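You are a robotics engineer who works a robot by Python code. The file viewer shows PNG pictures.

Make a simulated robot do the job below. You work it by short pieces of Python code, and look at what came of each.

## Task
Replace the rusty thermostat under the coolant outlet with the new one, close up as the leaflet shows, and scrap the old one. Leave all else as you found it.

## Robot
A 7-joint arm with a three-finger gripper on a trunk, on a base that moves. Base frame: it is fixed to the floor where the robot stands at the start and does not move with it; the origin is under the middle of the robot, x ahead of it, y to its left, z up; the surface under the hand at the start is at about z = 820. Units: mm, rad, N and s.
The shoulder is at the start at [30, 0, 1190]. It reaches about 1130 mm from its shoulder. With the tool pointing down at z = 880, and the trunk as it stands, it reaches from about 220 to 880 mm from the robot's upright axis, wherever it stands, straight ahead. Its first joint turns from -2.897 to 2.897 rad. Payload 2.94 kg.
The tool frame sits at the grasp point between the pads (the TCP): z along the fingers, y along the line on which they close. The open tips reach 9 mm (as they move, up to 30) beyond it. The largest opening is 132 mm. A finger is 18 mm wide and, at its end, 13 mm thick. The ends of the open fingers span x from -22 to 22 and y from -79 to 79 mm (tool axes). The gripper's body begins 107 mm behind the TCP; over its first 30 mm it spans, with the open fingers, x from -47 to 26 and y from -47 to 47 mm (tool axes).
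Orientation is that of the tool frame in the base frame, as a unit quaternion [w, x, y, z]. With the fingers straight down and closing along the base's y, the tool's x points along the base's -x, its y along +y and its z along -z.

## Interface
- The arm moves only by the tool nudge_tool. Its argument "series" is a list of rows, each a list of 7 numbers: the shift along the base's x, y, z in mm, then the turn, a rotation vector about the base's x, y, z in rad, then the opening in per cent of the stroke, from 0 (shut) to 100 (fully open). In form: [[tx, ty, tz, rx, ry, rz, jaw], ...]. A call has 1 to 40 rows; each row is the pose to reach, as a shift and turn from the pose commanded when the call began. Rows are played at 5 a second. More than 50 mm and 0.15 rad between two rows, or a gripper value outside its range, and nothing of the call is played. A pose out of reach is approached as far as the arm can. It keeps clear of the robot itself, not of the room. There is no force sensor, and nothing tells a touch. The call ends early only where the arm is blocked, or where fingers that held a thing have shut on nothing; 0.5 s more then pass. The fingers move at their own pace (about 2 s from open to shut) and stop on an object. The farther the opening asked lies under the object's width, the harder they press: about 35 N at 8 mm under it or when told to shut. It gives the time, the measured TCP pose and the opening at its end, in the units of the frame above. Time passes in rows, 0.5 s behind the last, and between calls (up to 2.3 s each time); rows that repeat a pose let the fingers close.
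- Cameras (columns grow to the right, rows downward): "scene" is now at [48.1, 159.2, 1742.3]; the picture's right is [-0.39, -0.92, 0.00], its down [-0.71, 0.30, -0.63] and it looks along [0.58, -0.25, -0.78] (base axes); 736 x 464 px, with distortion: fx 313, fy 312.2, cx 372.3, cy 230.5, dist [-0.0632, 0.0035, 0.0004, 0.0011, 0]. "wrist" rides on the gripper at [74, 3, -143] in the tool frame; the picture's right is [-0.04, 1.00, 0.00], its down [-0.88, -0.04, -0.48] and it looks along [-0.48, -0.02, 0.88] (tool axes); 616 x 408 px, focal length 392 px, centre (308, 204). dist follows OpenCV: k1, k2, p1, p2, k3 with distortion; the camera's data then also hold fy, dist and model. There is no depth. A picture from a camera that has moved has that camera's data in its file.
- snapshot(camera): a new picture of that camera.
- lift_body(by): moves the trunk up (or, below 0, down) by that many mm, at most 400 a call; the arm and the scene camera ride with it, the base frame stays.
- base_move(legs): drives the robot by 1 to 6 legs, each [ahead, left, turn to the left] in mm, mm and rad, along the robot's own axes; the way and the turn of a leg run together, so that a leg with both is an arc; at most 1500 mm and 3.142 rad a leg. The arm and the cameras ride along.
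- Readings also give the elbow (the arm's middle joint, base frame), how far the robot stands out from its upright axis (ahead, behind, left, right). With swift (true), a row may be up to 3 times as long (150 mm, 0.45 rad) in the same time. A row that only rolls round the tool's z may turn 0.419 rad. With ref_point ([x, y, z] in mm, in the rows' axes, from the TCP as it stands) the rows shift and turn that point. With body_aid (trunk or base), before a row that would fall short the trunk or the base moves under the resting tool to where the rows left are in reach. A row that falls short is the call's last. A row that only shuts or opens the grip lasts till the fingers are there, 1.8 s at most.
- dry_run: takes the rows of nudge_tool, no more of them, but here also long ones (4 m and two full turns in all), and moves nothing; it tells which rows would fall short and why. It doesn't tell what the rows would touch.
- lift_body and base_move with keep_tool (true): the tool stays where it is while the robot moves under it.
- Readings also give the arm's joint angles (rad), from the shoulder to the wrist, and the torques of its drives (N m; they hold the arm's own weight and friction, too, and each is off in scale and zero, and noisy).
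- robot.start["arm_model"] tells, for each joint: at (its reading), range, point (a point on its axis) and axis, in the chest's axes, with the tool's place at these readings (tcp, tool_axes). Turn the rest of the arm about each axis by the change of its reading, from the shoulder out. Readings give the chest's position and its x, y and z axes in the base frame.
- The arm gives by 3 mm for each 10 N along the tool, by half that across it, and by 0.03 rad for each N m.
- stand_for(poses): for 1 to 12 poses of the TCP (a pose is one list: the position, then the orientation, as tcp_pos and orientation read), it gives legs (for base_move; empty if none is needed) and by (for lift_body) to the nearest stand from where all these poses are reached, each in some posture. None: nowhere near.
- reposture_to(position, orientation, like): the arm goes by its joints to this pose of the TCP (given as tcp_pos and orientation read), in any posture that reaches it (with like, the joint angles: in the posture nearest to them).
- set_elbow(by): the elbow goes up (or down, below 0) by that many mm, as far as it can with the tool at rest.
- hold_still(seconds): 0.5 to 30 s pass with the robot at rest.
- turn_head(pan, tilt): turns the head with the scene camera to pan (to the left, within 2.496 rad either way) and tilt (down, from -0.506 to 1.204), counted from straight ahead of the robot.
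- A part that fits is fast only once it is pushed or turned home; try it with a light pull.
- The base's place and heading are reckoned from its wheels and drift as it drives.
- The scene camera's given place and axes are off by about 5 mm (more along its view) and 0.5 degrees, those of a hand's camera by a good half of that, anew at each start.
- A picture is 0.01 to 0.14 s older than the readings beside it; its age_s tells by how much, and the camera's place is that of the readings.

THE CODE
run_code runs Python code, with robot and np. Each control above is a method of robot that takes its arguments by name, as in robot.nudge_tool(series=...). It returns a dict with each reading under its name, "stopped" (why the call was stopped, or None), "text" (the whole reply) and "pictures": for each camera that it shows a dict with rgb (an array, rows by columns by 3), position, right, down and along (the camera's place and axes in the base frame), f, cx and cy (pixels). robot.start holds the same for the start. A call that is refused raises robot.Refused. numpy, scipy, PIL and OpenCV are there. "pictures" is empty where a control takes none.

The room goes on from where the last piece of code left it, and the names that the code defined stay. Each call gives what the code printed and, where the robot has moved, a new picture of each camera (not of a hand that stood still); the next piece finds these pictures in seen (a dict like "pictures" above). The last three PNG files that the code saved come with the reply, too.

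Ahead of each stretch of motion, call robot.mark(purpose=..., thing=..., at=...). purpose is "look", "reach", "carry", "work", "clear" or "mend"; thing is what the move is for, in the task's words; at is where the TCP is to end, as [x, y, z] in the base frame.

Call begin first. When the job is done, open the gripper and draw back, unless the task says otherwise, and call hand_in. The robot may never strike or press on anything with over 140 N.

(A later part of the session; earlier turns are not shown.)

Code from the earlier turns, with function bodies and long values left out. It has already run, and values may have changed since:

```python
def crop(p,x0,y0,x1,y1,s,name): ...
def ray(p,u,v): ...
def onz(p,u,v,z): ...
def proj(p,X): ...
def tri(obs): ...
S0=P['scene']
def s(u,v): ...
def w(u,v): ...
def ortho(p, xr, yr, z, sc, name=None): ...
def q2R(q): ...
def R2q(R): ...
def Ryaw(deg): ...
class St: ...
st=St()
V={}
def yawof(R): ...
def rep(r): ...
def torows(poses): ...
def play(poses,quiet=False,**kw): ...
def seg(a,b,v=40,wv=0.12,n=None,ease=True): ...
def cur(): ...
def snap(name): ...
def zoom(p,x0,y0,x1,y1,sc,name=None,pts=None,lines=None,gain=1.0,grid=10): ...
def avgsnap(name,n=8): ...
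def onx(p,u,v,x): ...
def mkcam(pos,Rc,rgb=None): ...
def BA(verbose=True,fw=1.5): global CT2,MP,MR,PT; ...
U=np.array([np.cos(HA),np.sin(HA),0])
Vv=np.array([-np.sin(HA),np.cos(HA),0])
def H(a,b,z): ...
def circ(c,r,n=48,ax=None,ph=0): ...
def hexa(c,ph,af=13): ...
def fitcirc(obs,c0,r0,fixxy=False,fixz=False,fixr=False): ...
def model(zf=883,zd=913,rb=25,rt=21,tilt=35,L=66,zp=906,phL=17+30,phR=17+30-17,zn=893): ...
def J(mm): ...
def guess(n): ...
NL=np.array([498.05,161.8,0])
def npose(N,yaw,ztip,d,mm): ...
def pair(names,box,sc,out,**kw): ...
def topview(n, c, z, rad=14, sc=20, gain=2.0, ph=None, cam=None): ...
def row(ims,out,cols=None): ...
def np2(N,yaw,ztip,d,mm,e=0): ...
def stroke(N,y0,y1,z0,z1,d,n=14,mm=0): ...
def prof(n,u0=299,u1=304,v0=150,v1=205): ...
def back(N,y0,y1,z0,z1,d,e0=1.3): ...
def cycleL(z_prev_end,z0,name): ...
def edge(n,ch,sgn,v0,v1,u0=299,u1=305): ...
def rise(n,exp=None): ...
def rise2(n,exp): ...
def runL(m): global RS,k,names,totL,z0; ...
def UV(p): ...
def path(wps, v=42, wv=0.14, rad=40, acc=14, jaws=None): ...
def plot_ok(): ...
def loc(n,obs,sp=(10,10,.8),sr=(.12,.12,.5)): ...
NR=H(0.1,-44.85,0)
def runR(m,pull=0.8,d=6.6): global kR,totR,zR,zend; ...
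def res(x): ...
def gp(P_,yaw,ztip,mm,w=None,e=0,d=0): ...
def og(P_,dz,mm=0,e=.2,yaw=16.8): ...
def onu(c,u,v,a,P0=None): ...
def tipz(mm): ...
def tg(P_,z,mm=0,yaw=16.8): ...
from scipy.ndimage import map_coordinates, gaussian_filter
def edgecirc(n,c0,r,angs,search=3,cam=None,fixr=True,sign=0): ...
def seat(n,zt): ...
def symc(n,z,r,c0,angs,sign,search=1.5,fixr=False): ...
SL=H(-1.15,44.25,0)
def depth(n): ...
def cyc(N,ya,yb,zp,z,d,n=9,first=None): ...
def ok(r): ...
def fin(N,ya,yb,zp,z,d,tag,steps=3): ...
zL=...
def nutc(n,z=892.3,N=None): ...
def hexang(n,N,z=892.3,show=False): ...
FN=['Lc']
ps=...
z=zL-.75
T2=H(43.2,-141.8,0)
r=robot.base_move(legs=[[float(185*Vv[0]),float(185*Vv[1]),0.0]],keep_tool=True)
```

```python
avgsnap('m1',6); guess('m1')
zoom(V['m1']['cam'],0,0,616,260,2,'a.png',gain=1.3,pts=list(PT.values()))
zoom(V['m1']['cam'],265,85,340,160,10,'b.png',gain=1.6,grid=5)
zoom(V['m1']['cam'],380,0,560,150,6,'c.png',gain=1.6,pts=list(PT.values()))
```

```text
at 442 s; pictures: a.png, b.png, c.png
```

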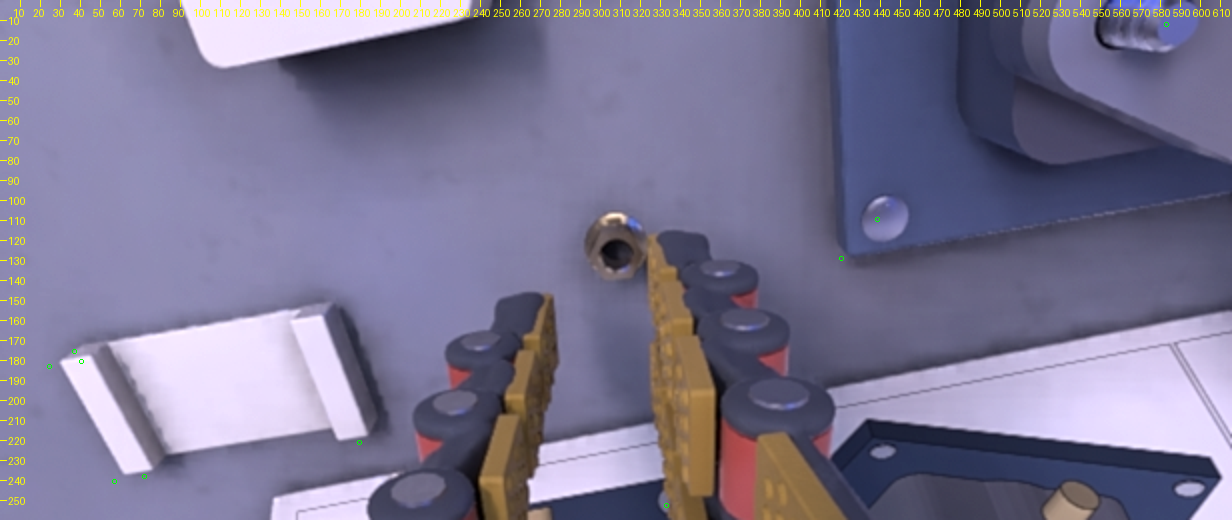

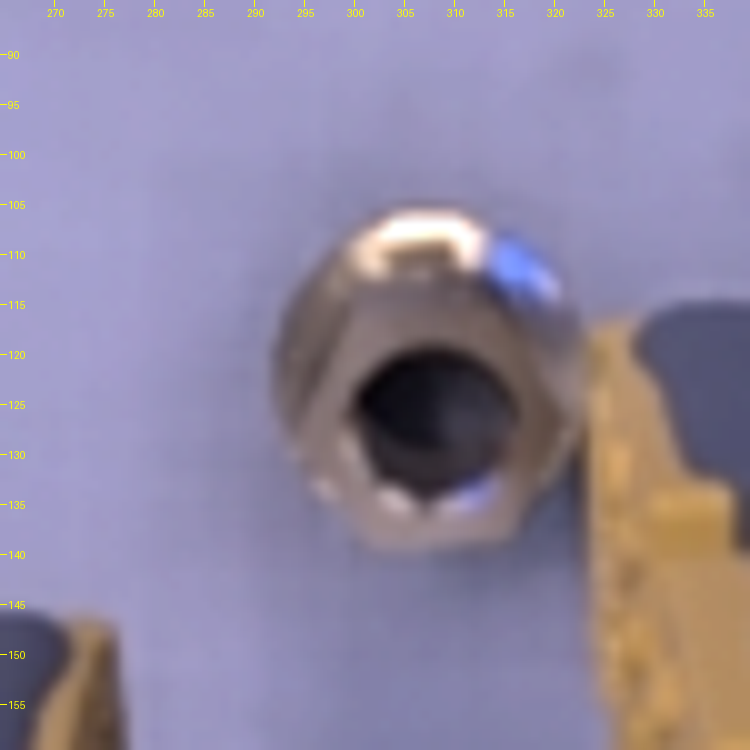

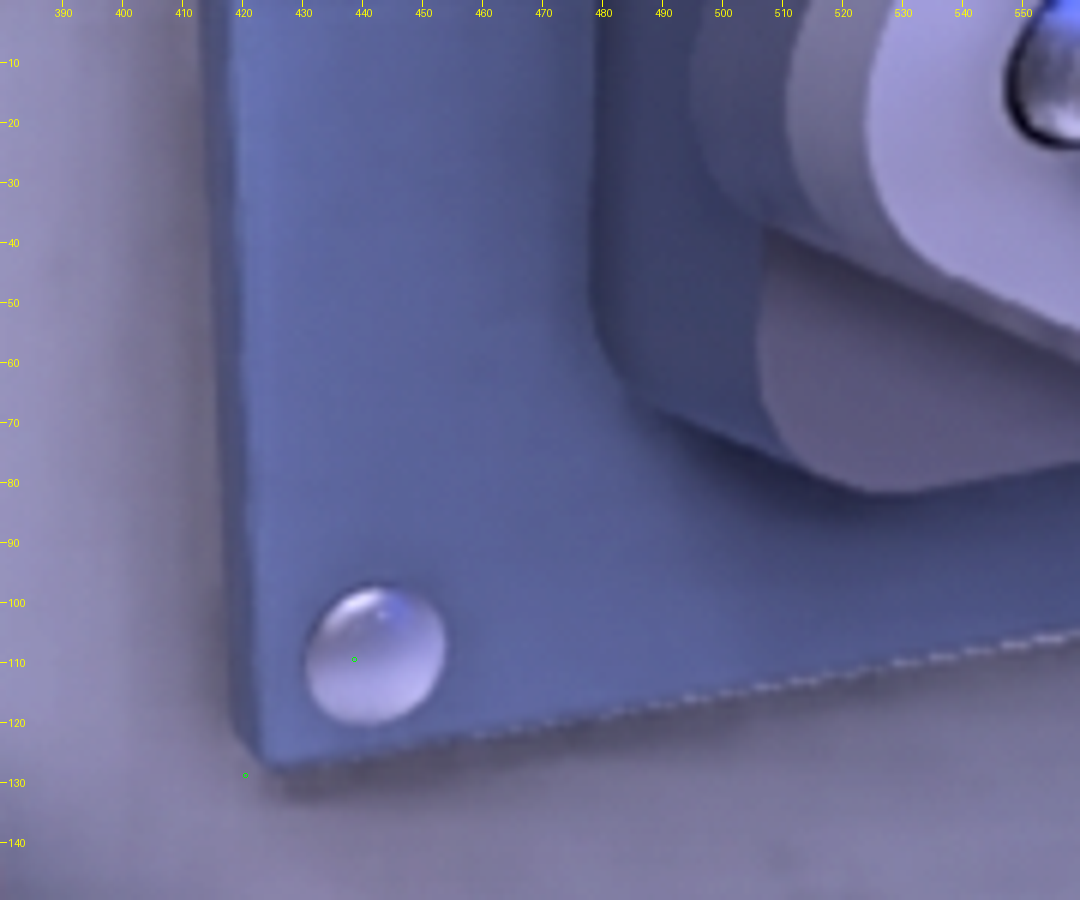

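```python
x=loc('m1',{'scrBR':(442.2,108.7),'tray1':(30.5,180),'tray3':(62,236.5),'tray2':(184,217.3),'plBR':(423.5,127.7)},sp=(5,5,2),sr=(.2,.2,.5))
print(UV(onz(V['m1']['cam'],307.6,127.2,824.8)))
st.p=st.p+np.array([x[0],x[1],np.clip(x[2],0.5,2)])
V['m1']['cmd']=cur(); guess('m1')
T2=onz(V['m1']['cam'],307.6,127.2,825.2); print(UV(T2))
r=play([np2(T2,9,z,-6.5,23) for z in(855,844,832,825,821)]); avgsnap('m2',4); guess('m2')
zoom(V['m2']['cam'],265,105,340,185,10,'a.png',gain=1.6,grid=5,lines=[circ(T2,4.6)])
```

```text
loc m1 [ 0.36 -2.29  2.54 -0.03 -0.11  0.31] res px [-0.27 -0.11  0.   -0.47  0.04  0.27 -0.    0.42  0.24 -0.03]
[  44.44 -140.9   824.8 ]
[  44.05 -140.75  825.2 ]
t 443.7 stop None tcp [600.8, -5.9, 851.3] err [ 0.47 -3.62  0.7 ] rot err deg [-0.34 -0.03 -0.05] yaw 8.9 w 22.1
   q [0.017, 0.459, 0.66, 1.48, -0.012, 0.538, -0.168] tau [-0.15, -27.94, -21.32, -6.3, -0.11, -0.31, 0.0]
at 444 s; pictures: scene, wrist, a.png
```

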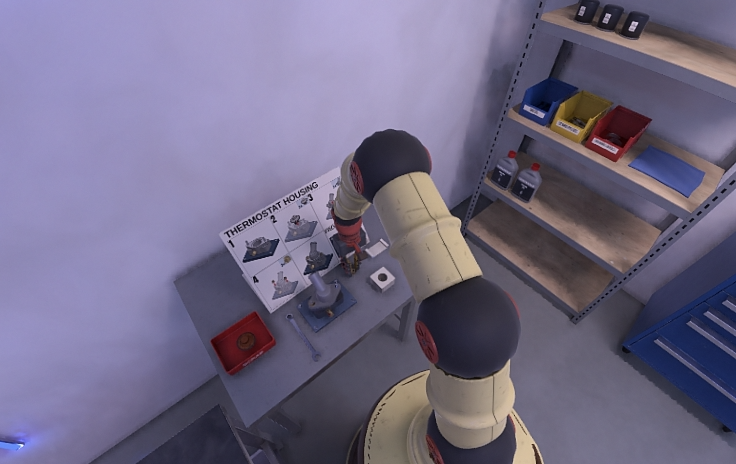

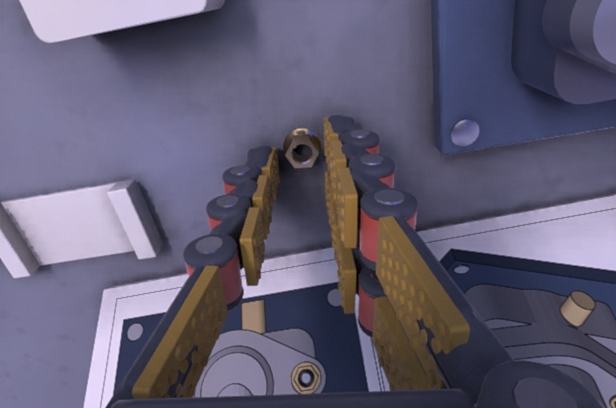

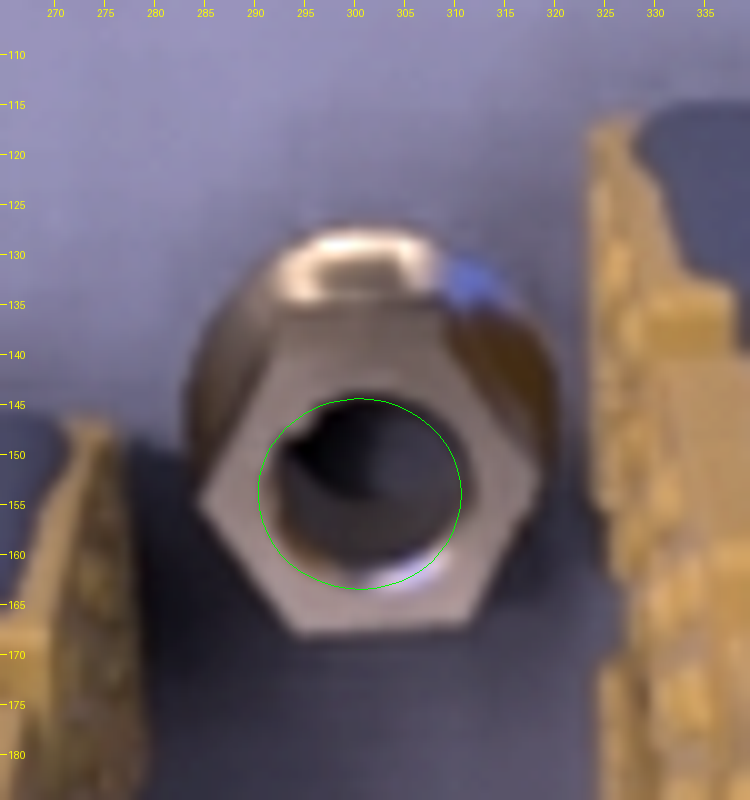

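```python
r=play([np2(T2,9,819.3,-6.5,23,.4),np2(T2,9,819.3,-6.5,0,.4)]); avgsnap('m3',4)
assert 12.3<r['gripper_width']<14
NR2=H(0,-45,0)
robot.mark(purpose='carry',thing='right nut, onto the right stud',at=list(np2(NR2,-51,893,-6.5,0)[0]))
print(robot.dry_run(series=torows([np2(NR2,-51,893,-6.5,0),np2(NR2,-110,893,-6.5,0),np2(NR2,-160,893,-10,0)]))['text'])
r=play([np2(T2,9,822,-6.5,0,.4)]+path([np2(T2,5,880,-6.5,0),np2(H(10,-80,0),-45,930,-6.5,0),np2(NR2,-51,924,-6.5,0)],rad=25,acc=8)+[np2(NR2,-51,918,-6.5,0),np2(NR2,-51,914,-6.5,0),np2(NR2,-51,912,-6.5,0)])
```

```text
t 445.0 stop None tcp [603.3, -3.9, 849.8] err [ 3.03 -2.02  0.9 ] rot err deg [-0.47  0.08 -0.05] yaw 8.9 w 13.0
   q [0.016, 0.463, 0.66, 1.478, -0.014, 0.538, -0.164] tau [-0.37, -28.3, -20.92, -6.22, -0.07, -0.28, 0.08]
every row is in reach
t 449.0 stop None tcp [527.4, 68.4, 943.5] err [-0.75 -2.19  1.9 ] rot err deg [-0.27  0.76 -0.03] yaw -51.0 w 13.0
   q [-0.124, 0.183, 0.658, 1.703, -0.005, 0.604, 1.014] tau [-0.58, -23.09, -20.43, -7.42, -0.1, -0.26, 0.01]
at 449 s; pictures: scene, wrist
```

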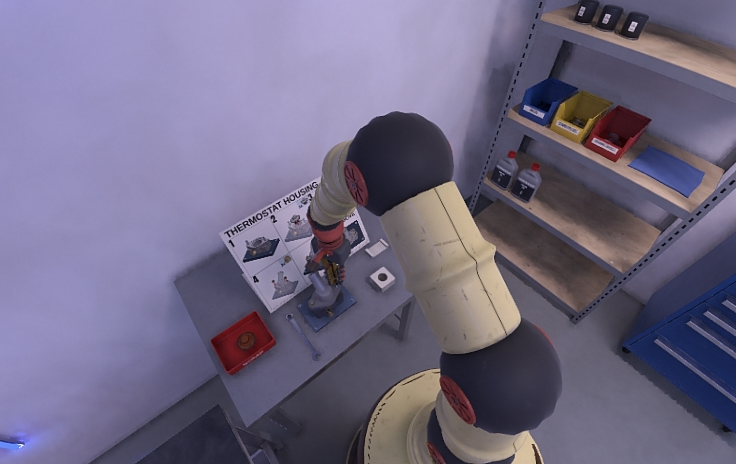

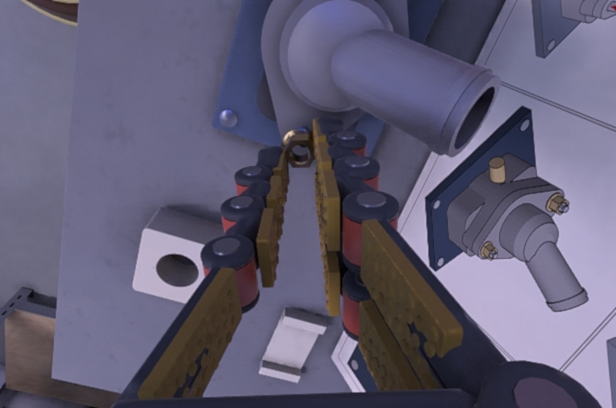

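```python
avgsnap('m4',6); guess('m4')
zoom(V['m4']['cam'],265,105,340,185,12,'a.png',gain=1.6,pts=list(PT.values()),grid=5)
zoom(V['m4']['cam'],150,20,450,220,4,'b.png',gain=1.4,pts=list(PT.values()))
```

```text
at 449 s; pictures: a.png, b.png
```

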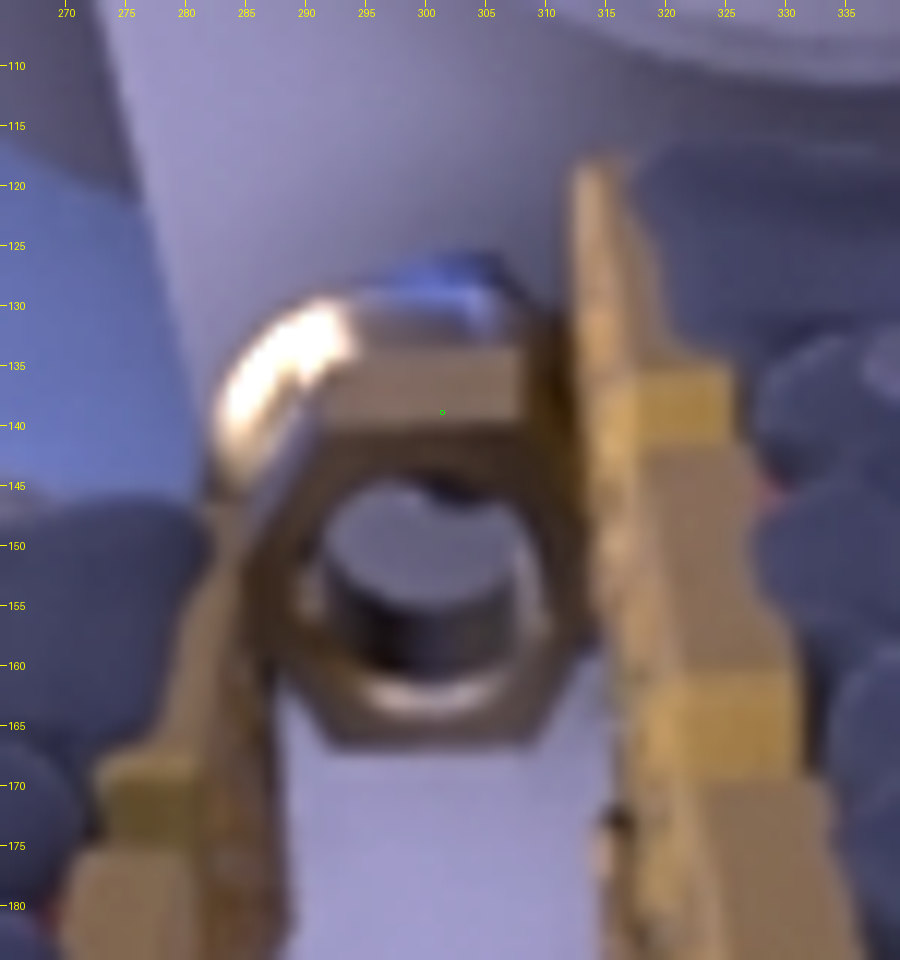

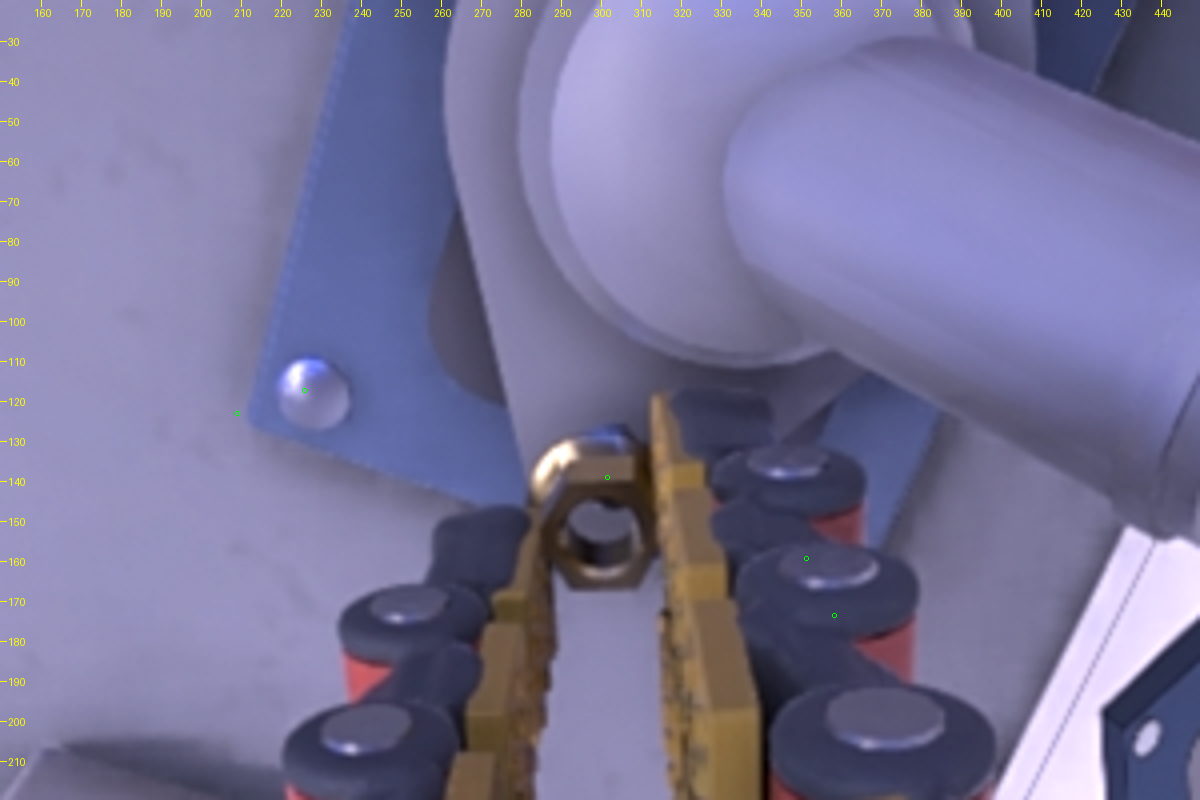

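```python
c=V['m4']['cam']; xh=st.R.apply([1,0,0])
stud=onz(c,303.7,146.7,896.2)+3.3*xh; hole=onz(c,303,125.3,882.3)-4.5*xh
top=onz(c,300,153.8,917.8); bot=onz(c,300,155.1,907.8)+4.4*xh
for n,p_ in(('stud',stud),('hole',hole),('nut top',top),('nut bot',bot)): print(n,UV(p_))
print('by screw',UV(onz(c,228,118,829.1))-UV(PT['scrFR']))
off=stud-(top+bot)/2; off[2]=0; print(off); NR2=NR2+off
r=play([np2(NR2,-51,z,-6.5,0) for z in(909.5,906,903,901,899.5,898)]); avgsnap('m5',4)
pair(['m4','m5'],(265,115,340,185),8,'a.png',gain=1.8)
```

```text
stud [  1.41 -45.18 896.2 ]
hole [  1.74 -46.24 882.3 ]
nut top [ -0.46 -44.35 917.8 ]
nut bot [ -0.68 -44.65 907.8 ]
by screw [ 1.6  -0.04 -0.05]
[ 2.09 -0.08  0.  ]
t 450.6 stop None tcp [529.6, 68.6, 928.4] err [-0.65 -1.91  0.8 ] rot err deg [-0.42  0.71  0.07] yaw -50.9 w 13.0
   q [-0.126, 0.209, 0.668, 1.689, -0.009, 0.583, 1.018] tau [-0.7, -24.17, -20.72, -7.72, 0.35, -0.44, 0.0]
at 451 s; pictures: scene, wrist, a.png
```

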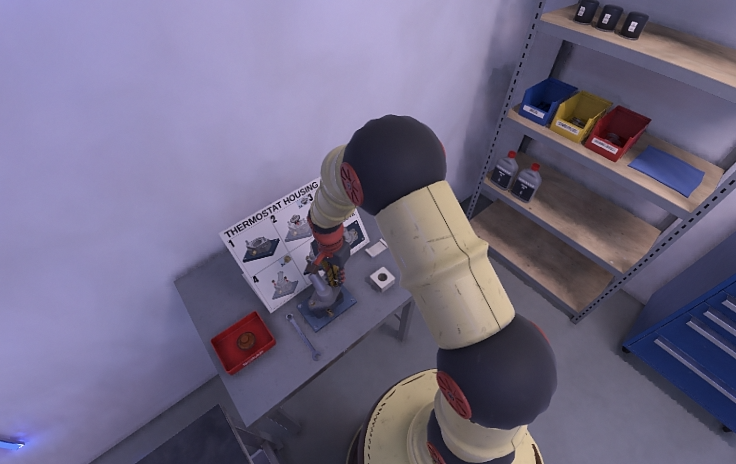

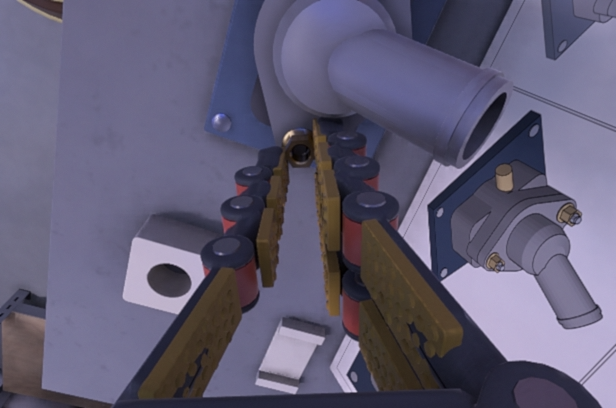

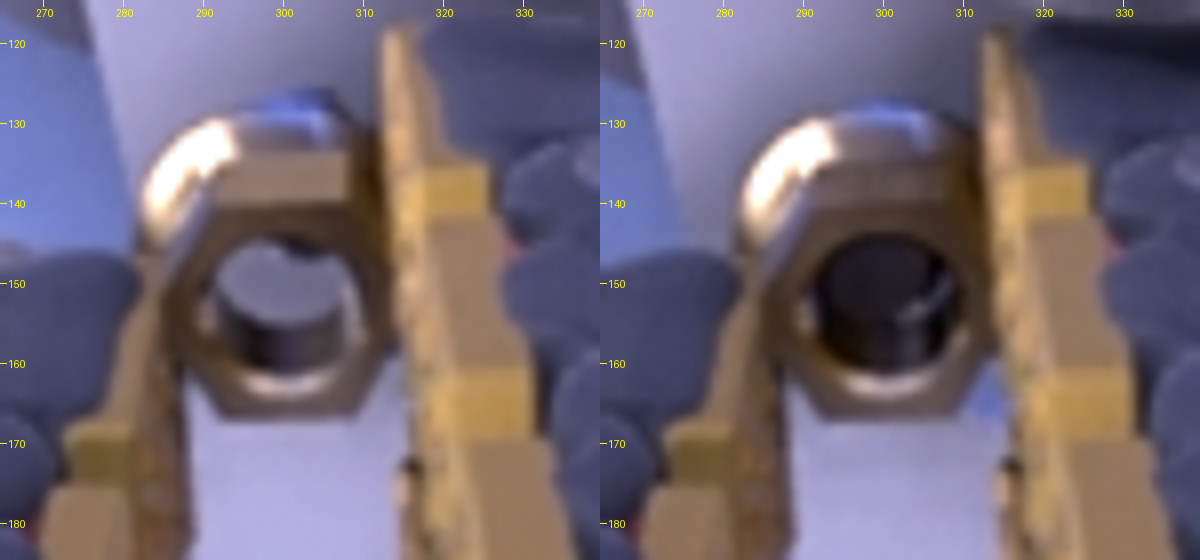

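```python
SR=stud.copy()-0.3*st.R.apply([0,1,0]); rel=st.R.inv().apply(st.p-stud); d0,e0=rel[0],rel[1]; print(d0,e0)
r=play([np2(SR,-51,z,d0,0,e0) for z in(896,894,892.5,891.6)]); avgsnap('m6',4)
assert r['tcp_pos'][2]-st.p[2]<4.3
robot.mark(purpose='work',thing='right nut: screw on',at=list(np2(SR,-160,887,-6.5,0)[0]))
r=play([np2(SR,y,891.6-.4*i/9,d0,0,e0) for i,y in enumerate(np.linspace(-51,-160,11)[1:])]); avgsnap('m7',4)
r=play([np2(SR,-160,z,d0,0,e0) for z in(893.2,894.8)]); avgsnap('m8',4)
pair(['m6','m7','m8'],(275,118,325,178),8,'a.png',gain=1.8)
```

```text
-7.182925314741677 0.3395594425067255
t 451.6 stop None tcp [528.9, 67.1, 924.3] err [-1.11 -3.22  3.1 ] rot err deg [-0.16  0.46 -0.08] yaw -51.1 w 13.0
   q [-0.122, 0.215, 0.674, 1.689, -0.002, 0.567, 1.009] tau [0.16, -20.55, -19.29, -7.31, 0.05, -1.22, -0.04]
t 454.1 stop None tcp [517.8, 70.9, 923.9] err [-0.8  -2.01  3.1 ] rot err deg [ 0.26  0.51 -0.08] yaw -160.1 w 13.2
   q [-0.127, 0.195, 0.682, 1.716, 0.012, 0.555, 2.906] tau [0.86, -21.59, -21.02, -8.93, -0.14, -1.98, 0.04]
t 454.7 stop None tcp [517.9, 71.0, 923.9] err [-0.7  -1.91 -0.5 ] rot err deg [ 0.24  0.62 -0.08] yaw -160.1 w 13.2
   q [-0.127, 0.194, 0.682, 1.717, 0.01, 0.555, 2.908] tau [1.11, -24.91, -22.11, -8.44, -0.24, -1.11, -0.04]
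at 455 s; pictures: scene, wrist, a.png
```

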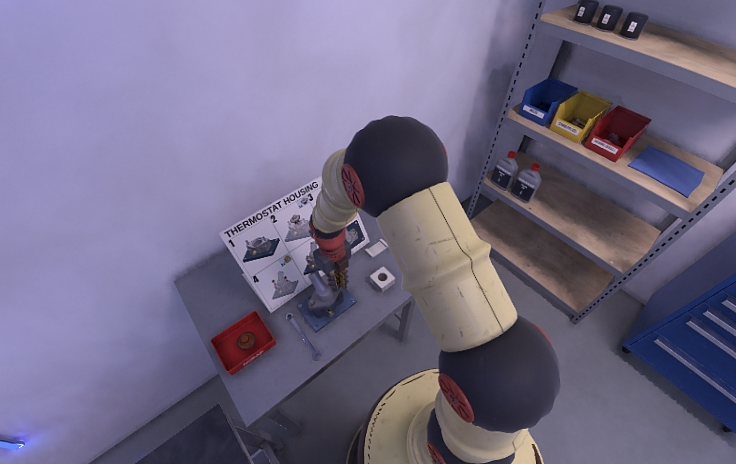

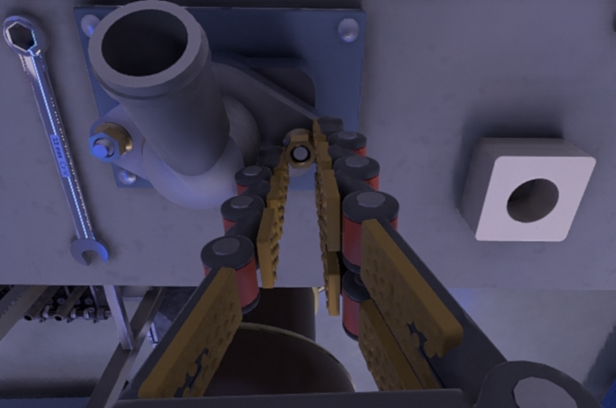

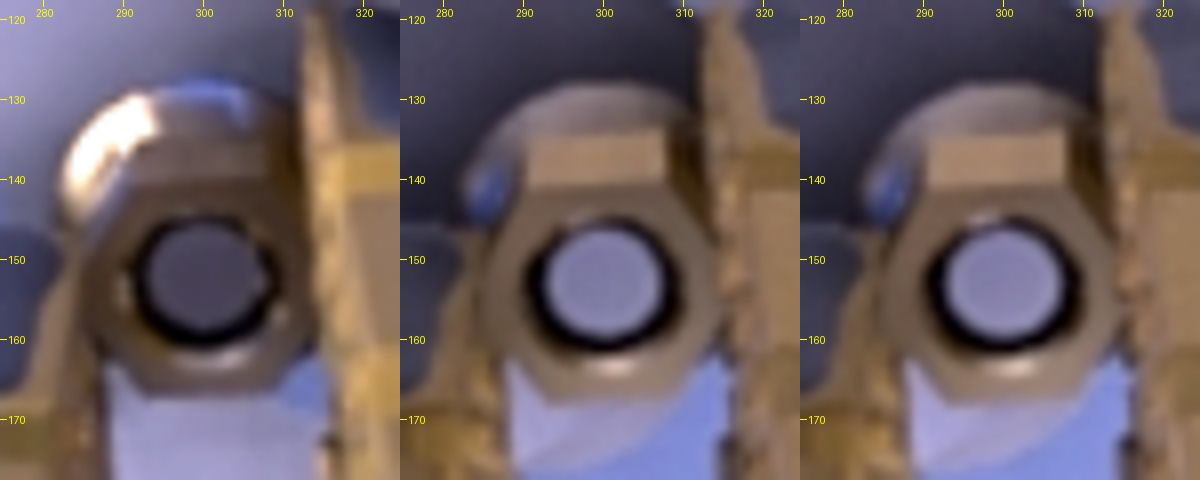

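```python
SR=SR-0.5*U; zQ=892.8; kQ=2
r=play(cyc(SR,-51,-160,893,zQ,-6.6,first=d0),quiet=True); avgsnap('Q2',4)
print(kQ,round(zQ,1),r['gripper_width'],r['tcp_pos'],r['joint torques'],'yaw %.1f'%yawof(q2R(r['orientation'])))
for i in range(3):
    if not ok(r): break
    r=play(cyc(SR,-51,-160,zQ-.4,zQ-.417,-6.6),quiet=True); zQ-=.417; kQ+=1; avgsnap(f'Q{kQ}',4)
    print(kQ,round(zQ,1),r['gripper_width'],r['tcp_pos'],r['joint torques'],'yaw %.1f'%yawof(q2R(r['orientation'])))
pair(['m7']+[f'Q{i}' for i in range(2,kQ+1)],(277,120,325,178),5,'a.png',gain=1.8)
```

```text
2 892.8 13.2 [518.6, 72.0, 923.0] [-1.76, -24.04, -21.05, -8.03, 0.48, -0.57, -0.04] yaw -160.3
3 892.4 14.8 [518.2, 71.8, 922.8] [-0.21, -23.55, -21.57, -9.24, 0.04, -1.01, 0.05] yaw -160.1
at 469 s; pictures: scene, wrist, a.png
```

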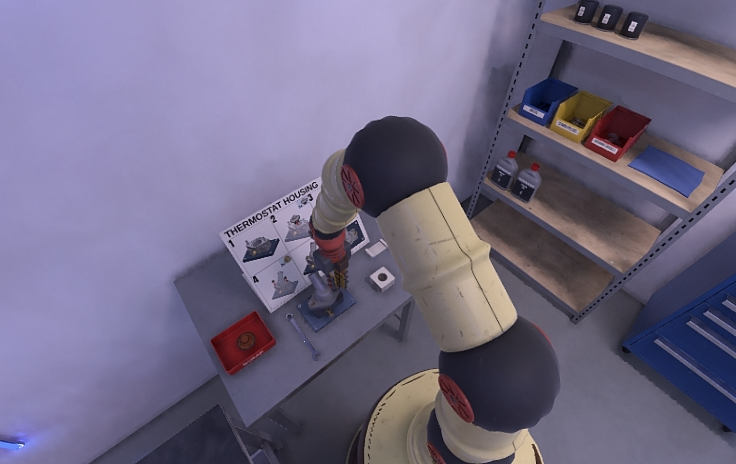

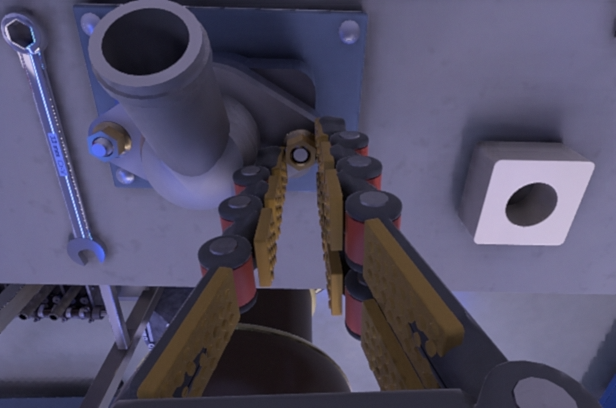

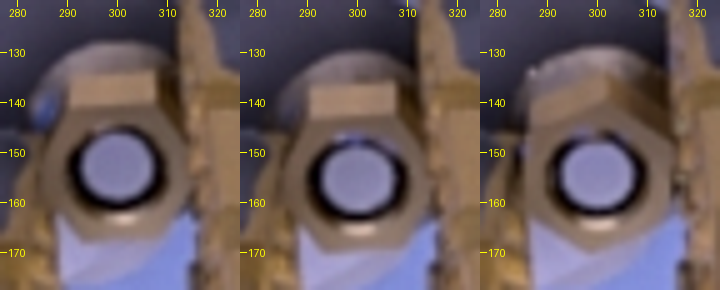

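```python
def back(N,y0,y1,z0,z1,d,e0=0.9,o1=17):
    sg=np.sign(d)
    ps=[np2(N,y0,z0,d,o1,0.3*e0),np2(N,y0,z0,d,o1,0.8*e0),np2(N,y0,z0,d,o1,e0),np2(N,y0,z0,d+sg*1,o1,e0),np2(N,y0,z0,d+sg*5,o1,e0)]
    f=lambda t:np2(N,y0+(y1-y0)*t,z0+(z1-z0)*t,d+sg*np.interp(t,[0,.1,.28,.55,1],[5,6,6,0,0]),21.5,np.interp(t,[0,.2,.45],[e0,e0*.8,0]))
    t=0
    while t<1:
        for tt in np.arange(min(t+0.2,1),t,-0.002):
            q=f(tt); a=np.linalg.norm((q[1]*ps[-1][1].inv()).as_rotvec()); s_=np.linalg.norm(q[0]-ps[-1][0])
            if a<0.148 or (a<0.3 and s_<1.7): break
        if t==0: q=(q[0],q[1],J(o1))
        t=tt; ps.append(q)
    return ps
ps=back(SR,-160,-82,zQ-.4,zQ-.4,-6.6,o1=18.2); zQ-=.4
r=play(ps+[np2(SR,-82,zQ,-6.6,0)]+[np2(SR,y,zQ-.3*i/6,-6.6,0) for i,y in enumerate(np.linspace(-82,-160,8)[1:])],quiet=True); kQ+=1; zQ+=.1; avgsnap(f'Q{kQ}',4)
print(kQ,round(zQ,1),r['gripper_width'],r['tcp_pos'],r['joint torques'],'yaw %.1f'%yawof(q2R(r['orientation'])))
for i in range(4):
    if not ok(r): break
    r=play(cyc(SR,-51,-160,zQ-.4,zQ-.417,-6.6),quiet=True); zQ-=.417; kQ+=1; avgsnap(f'Q{kQ}',4)
    print(kQ,round(zQ,1),r['gripper_width'],r['tcp_pos'],r['joint torques'],'yaw %.1f'%yawof(q2R(r['orientation'])))
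pair([f'Q{i}' for i in range(3,kQ+1)],(277,120,325,178),5,'a.png',gain=1.6)
```

```text
4 892.1 13.3 [518.6, 71.9, 922.5] [-0.9, -24.24, -21.61, -8.2, -0.04, -0.83, 0.0] yaw -160.0
5 891.7 12.8 [518.2, 71.7, 922.1] [0.01, -22.81, -20.9, -8.87, -0.13, -0.88, 0.07] yaw -160.2
6 891.2 12.9 [516.2, 70.1, 920.7] [-0.18, -23.64, -21.54, -9.61, 0.07, -1.66, -0.01] yaw -159.9
7 890.8 12.9 [517.4, 71.9, 920.7] [-1.05, -23.91, -21.47, -8.12, 0.02, -0.89, -0.02] yaw -160.1
8 890.4 12.7 [517.9, 70.9, 920.8] [-2.01, -23.16, -21.34, -7.37, 0.34, -0.73, -0.06] yaw -160.3
at 503 s; pictures: scene, wrist, a.png
```

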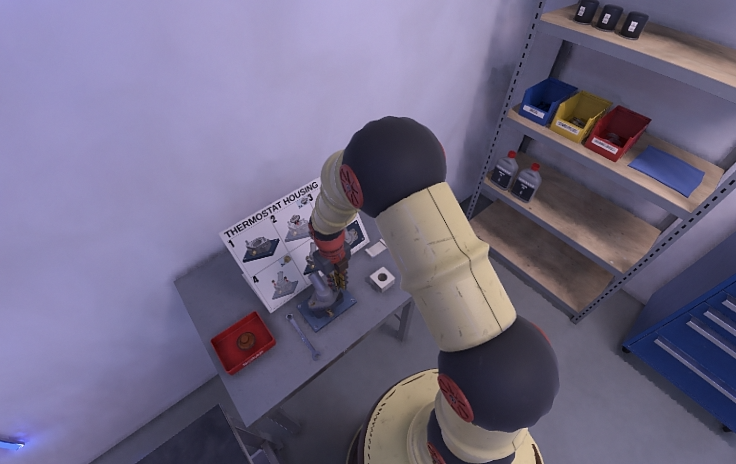

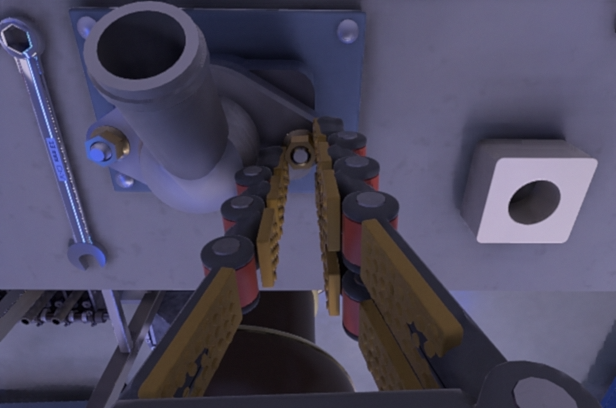

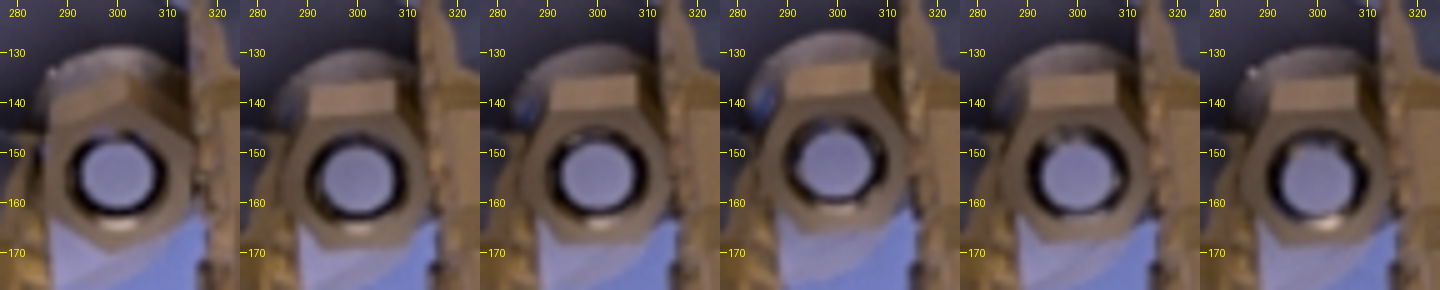

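```python
good=True
for i in range(6):
    r=play(cyc(SR,-51,-160,zQ-.4,zQ-.417,-6.5),quiet=True); zQ-=.417; kQ+=1; avgsnap(f'Q{kQ}',4)
    print(kQ,round(zQ,1),r['gripper_width'],r['tcp_pos'],r['joint torques'],'yaw %.1f'%yawof(q2R(r['orientation'])))
    if not ok(r): good=False; break
if good:
    r=play(cyc(SR,-51,-160,zQ-.4,zQ-.1,-6.5),quiet=True); zQ-=.1; kQ+=1; avgsnap(f'Q{kQ}',4); good=ok(r)
    print(kQ,round(zQ,1),r['gripper_width'],r['tcp_pos'],r['joint torques'],'yaw %.1f'%yawof(q2R(r['orientation'])))
FN=['Q9','Q12',f'Q{kQ}']
if good:
    for i in range(2):
        kQ+=1; done=fin(SR,-51,-160,zQ-.4,zQ,-6.5,f'Q{kQ}')
        if done: break
pair(FN[-5:],(277,120,325,178),5,'a.png',gain=1.6)
```

```text
9 890.0 13.0 [518.0, 70.8, 920.3] [-1.09, -24.4, -20.93, -8.4, 0.34, -0.93, -0.1] yaw -159.8
10 889.6 13.0 [517.2, 71.6, 919.7] [-0.63, -24.59, -21.66, -8.37, 0.07, -1.13, -0.06] yaw -160.1
11 889.2 13.0 [517.5, 71.6, 919.3] [0.29, -23.78, -22.36, -9.69, 0.09, -1.08, -0.14] yaw -160.2
12 888.7 13.0 [516.8, 70.9, 919.1] [-1.71, -23.96, -21.2, -8.51, 0.41, -1.29, -0.05] yaw -160.1
13 888.3 13.0 [516.9, 71.5, 918.7] [-1.44, -24.43, -21.78, -8.71, 0.2, -1.03, 0.07] yaw -160.2
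14 887.9 13.0 [518.6, 71.7, 918.9] [-1.8, -24.58, -22.06, -8.78, 0.4, -0.92, 0.06] yaw -160.1
15 887.8 13.0 [517.7, 70.6, 918.1] [-0.94, -24.66, -21.9, -9.2, 0.13, -1.66, 0.15] yaw -160.2
Q16 0 13.0 [525.6, 65.6, 917.0] [-0.44, -23.19, -21.32, -7.49, 0.3, -0.1, -0.04] yaw -87.4 cmd -87.3
Q16 1 13.0 [520.9, 67.1, 918.1] [-1.17, -24.11, -20.45, -6.63, 0.3, -0.14, 0.27] yaw -123.4 cmd -123.7
Q16 2 14.2 [518.7, 71.1, 918.1] [-0.55, -23.83, -20.22, -6.96, 0.61, -0.2, 0.64] yaw -159.2 cmd -160.0
at 562 s; pictures: scene, wrist, a.png
```

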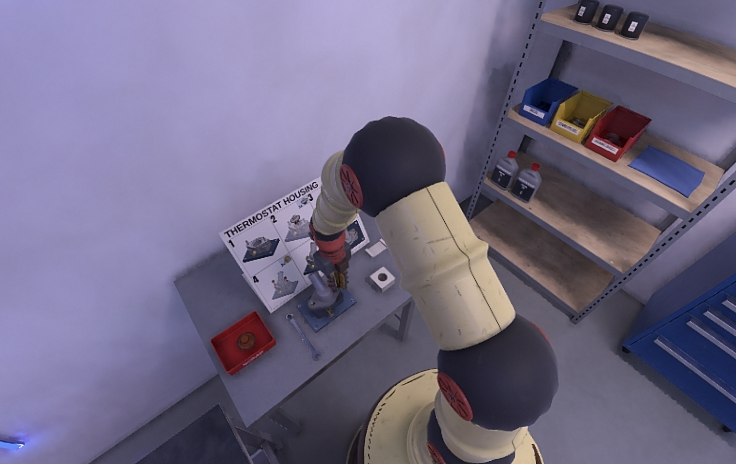

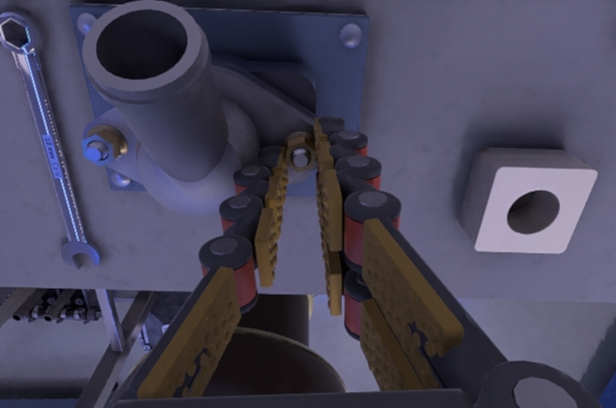

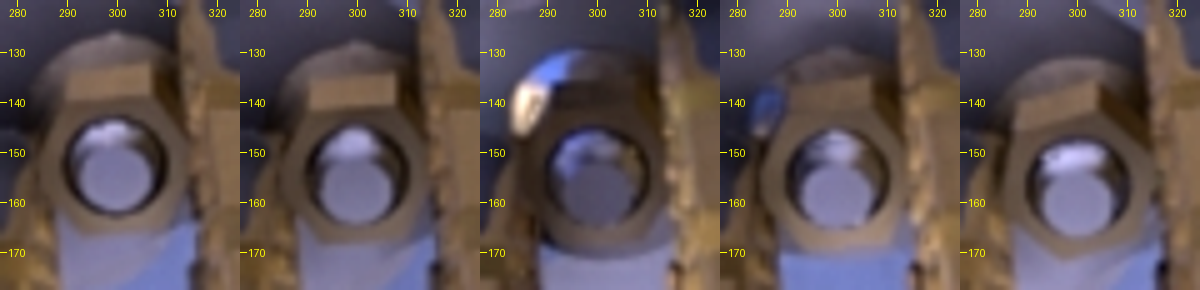

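```python
import matplotlib
```

```text
Traceback (most recent call last):
  File "code85", line 2, in <module>
    import matplotlib
ModuleNotFoundError: No module named 'matplotlib'
at 562 s; pictures: none, as the robot has not moved
```

```python
CT2=mkcam(MP,MR)
def rel(n,x0):
    xs=np.arange(x0-10,x0+10,.02); im=V[n]['rgb'].astype(float); P_=0
    for y in(-.6,-.3,0,.3,.6):
        uv=proj(CT2,np.stack([xs,np.full_like(xs,y-.1),np.full_like(xs,24.)],1))
        P_=P_+np.stack([map_coordinates(im[...,k],[uv[:,1],uv[:,0]],order=3) for k in range(3)],1)/5
    g=np.gradient(gaussian_filter(P_,(6,0)),axis=0)
    def pk(sig,a,b):
        m=(xs>a)&(xs<b); return xs[m][np.argmax(sig[m])]
    gb=g[:,2]; cor=np.array([gb[i]-gb[i+310] for i in range(len(xs)-310)]); cs=xs[:len(cor)]+3.1; m=abs(cs-x0)<2.3; c=cs[m][np.argmax(cor[m])]
    s_far=pk(gb,c-3.7,c-2.5); s_near=pk(-gb,c+2.5,c+3.7)
    n_far=pk(g[:,0]-g[:,2],c-7.8,c-5.2)
    return (s_far+s_near)/2-n_far-6.5, s_near-s_far
ser={'g':[(f'g{k}',235+120*(k-8)) for k in range(12,22)],'h':[(f'h{k}',117+120*(k-1)) for k in range(6,16)],
'L':[(f'L{k}',109+120*(k-1)) for k in range(2,10)]+[('n7',109)],'Q':[(f'Q{k}',409+120*(k-4)) for k in range(4,11)]}
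zc={}
for kx,l in ser.items():
    a=np.array([(ang,*rel(n,-6.5 if kx in 'gh' else 7)) for n,ang in l]); sl=(1 if kx in 'gh' else -1)*1.25/360*((78.5 if kx in 'gh' else 65)/165)
    z_=a[:,0]-a[:,1]/sl; zc[kx]=np.median(z_); print(kx,np.round(z_),np.round(a[:,2],2),'slope ratio',np.polyfit(a[:,0],a[:,1],1)[0]/sl)
print(zc,'found home, from thread start: left',zc['g']+zc['L'],'right',zc['h']+zc['Q'])
```

```text
g [ 927.  896.  943.  906.  947. 1024. 1048. 1034. 1058. 1117.] [5.82 6.16 6.2  5.96 6.18 6.24 6.12 6.12 6.36 6.04] slope ratio 0.8077452229299189
h [1141. 1085. 1120. 1089. 1173. 1111. 1050. 1236. 1193. 1186.] [6.2  5.9  6.14 6.16 6.24 6.32 6.32 6.1  6.2  6.18] slope ratio 0.9214777070063505
L [668. 685. 856. 801. 826. 778. 876. 682. 811.] [6.44 6.2  6.06 5.94 6.   5.78 5.92 5.74 6.16] slope ratio 0.9636000000000003
Q [ 599.  631.  729.  703.  714.  943. 2072.] [6.12 6.12 6.1  6.3  6.36 6.82 6.18] slope ratio -0.4960879120879122
{'g': np.float64(985.6191082803443), 'h': np.float64(1130.5949044586764), 'L': np.float64(801.0123076923123), 'Q': np.float64(713.5415384615421)} found home, from thread start: left 1786.6314159726567 right 1844.1364429202185
at 562 s; pictures: none, as the robot has not moved
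```

```python
z=zQ-.4
end=np2(H(-5,-70,0),-160,1070,-6.5,132.2)
robot.mark(purpose='clear',thing='right nut',at=list(end[0]))
r=play([np2(SR,-160,z,-6.5,18,.3),np2(SR,-160,z,-6.5,18,.7),np2(SR,-160,z,-6.5,18,.9),np2(SR,-160,z+.5,-6.5,18,.9),np2(SR,-160,z+4,-8,18,.9),np2(SR,-160,z+12,-9,18,1),np2(SR,-160,z+30,-9,18,4),np2(SR,-160,z+60,-9,18,10),np2(SR,-160,z+100,-10,18,17),np2(SR,-160,z+140,-10,132.2,22),np2(SR,-160,z+170,-10,132.2,24),end,end])
```

```text
t 565.6 stop None tcp [522.2, 45.9, 1100.7] err [ 1.81 -2.14  1.1 ] rot err deg [ 0.21  0.15 -0.08] yaw -160.1 w 95.6
   q [-0.077, -0.005, 0.501, 1.744, 0.005, 0.901, 2.862] tau [-0.55, -20.7, -20.28, -9.77, -0.1, -0.09, 0.04]
at 566 s; pictures: scene, wrist
```

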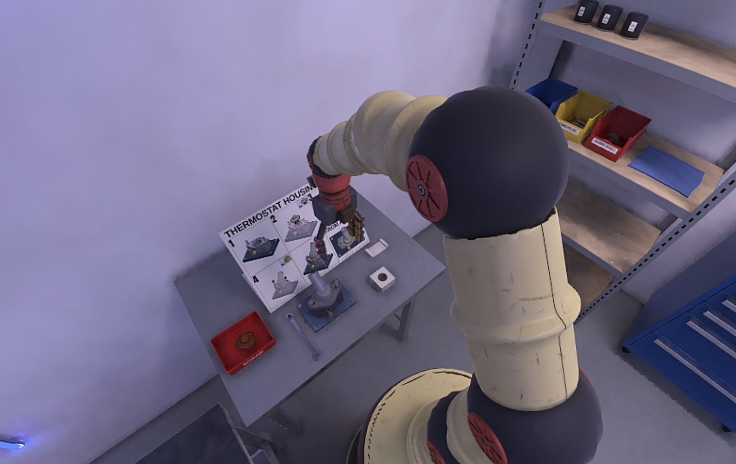

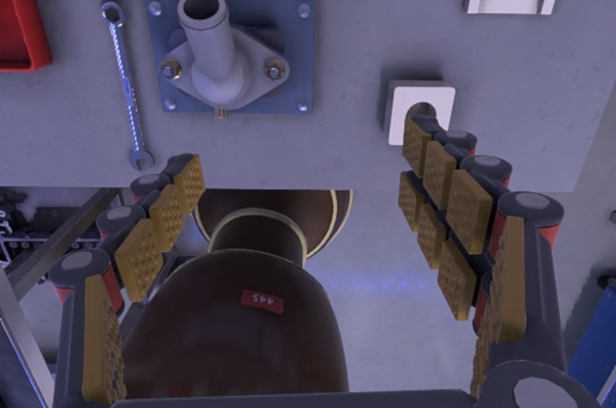

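```python
avgsnap('z1',4); zoom(V['z1'],120,0,460,200,4,'a.png',gain=1.5)
sc_=robot.snapshot(camera='scene')['pictures']['scene']
row([zoom(S0,195,215,415,390,3,gain=1.5,grid=50),zoom(sc_,197,214,417,389,3,gain=1.5,grid=50)],'b.png')
```

```text
at 566 s; pictures: a.png, b.png
```

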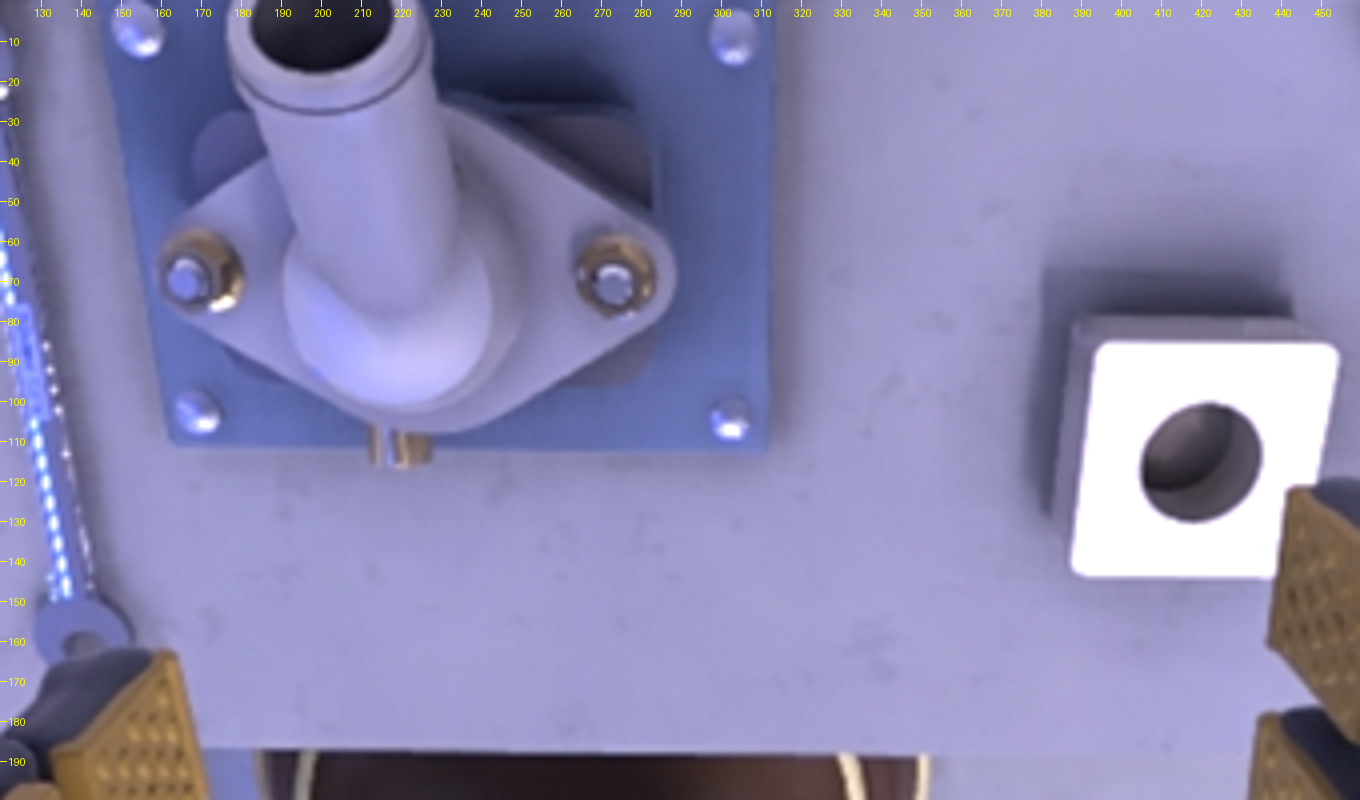

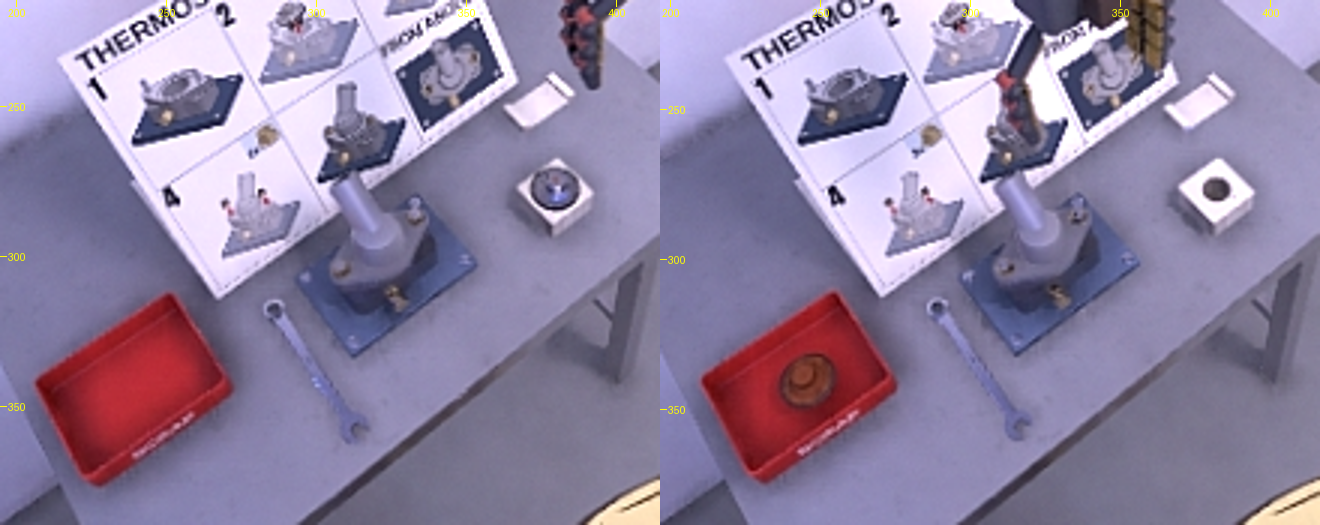

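Request:
hand_in()

```text
Handed in.
```

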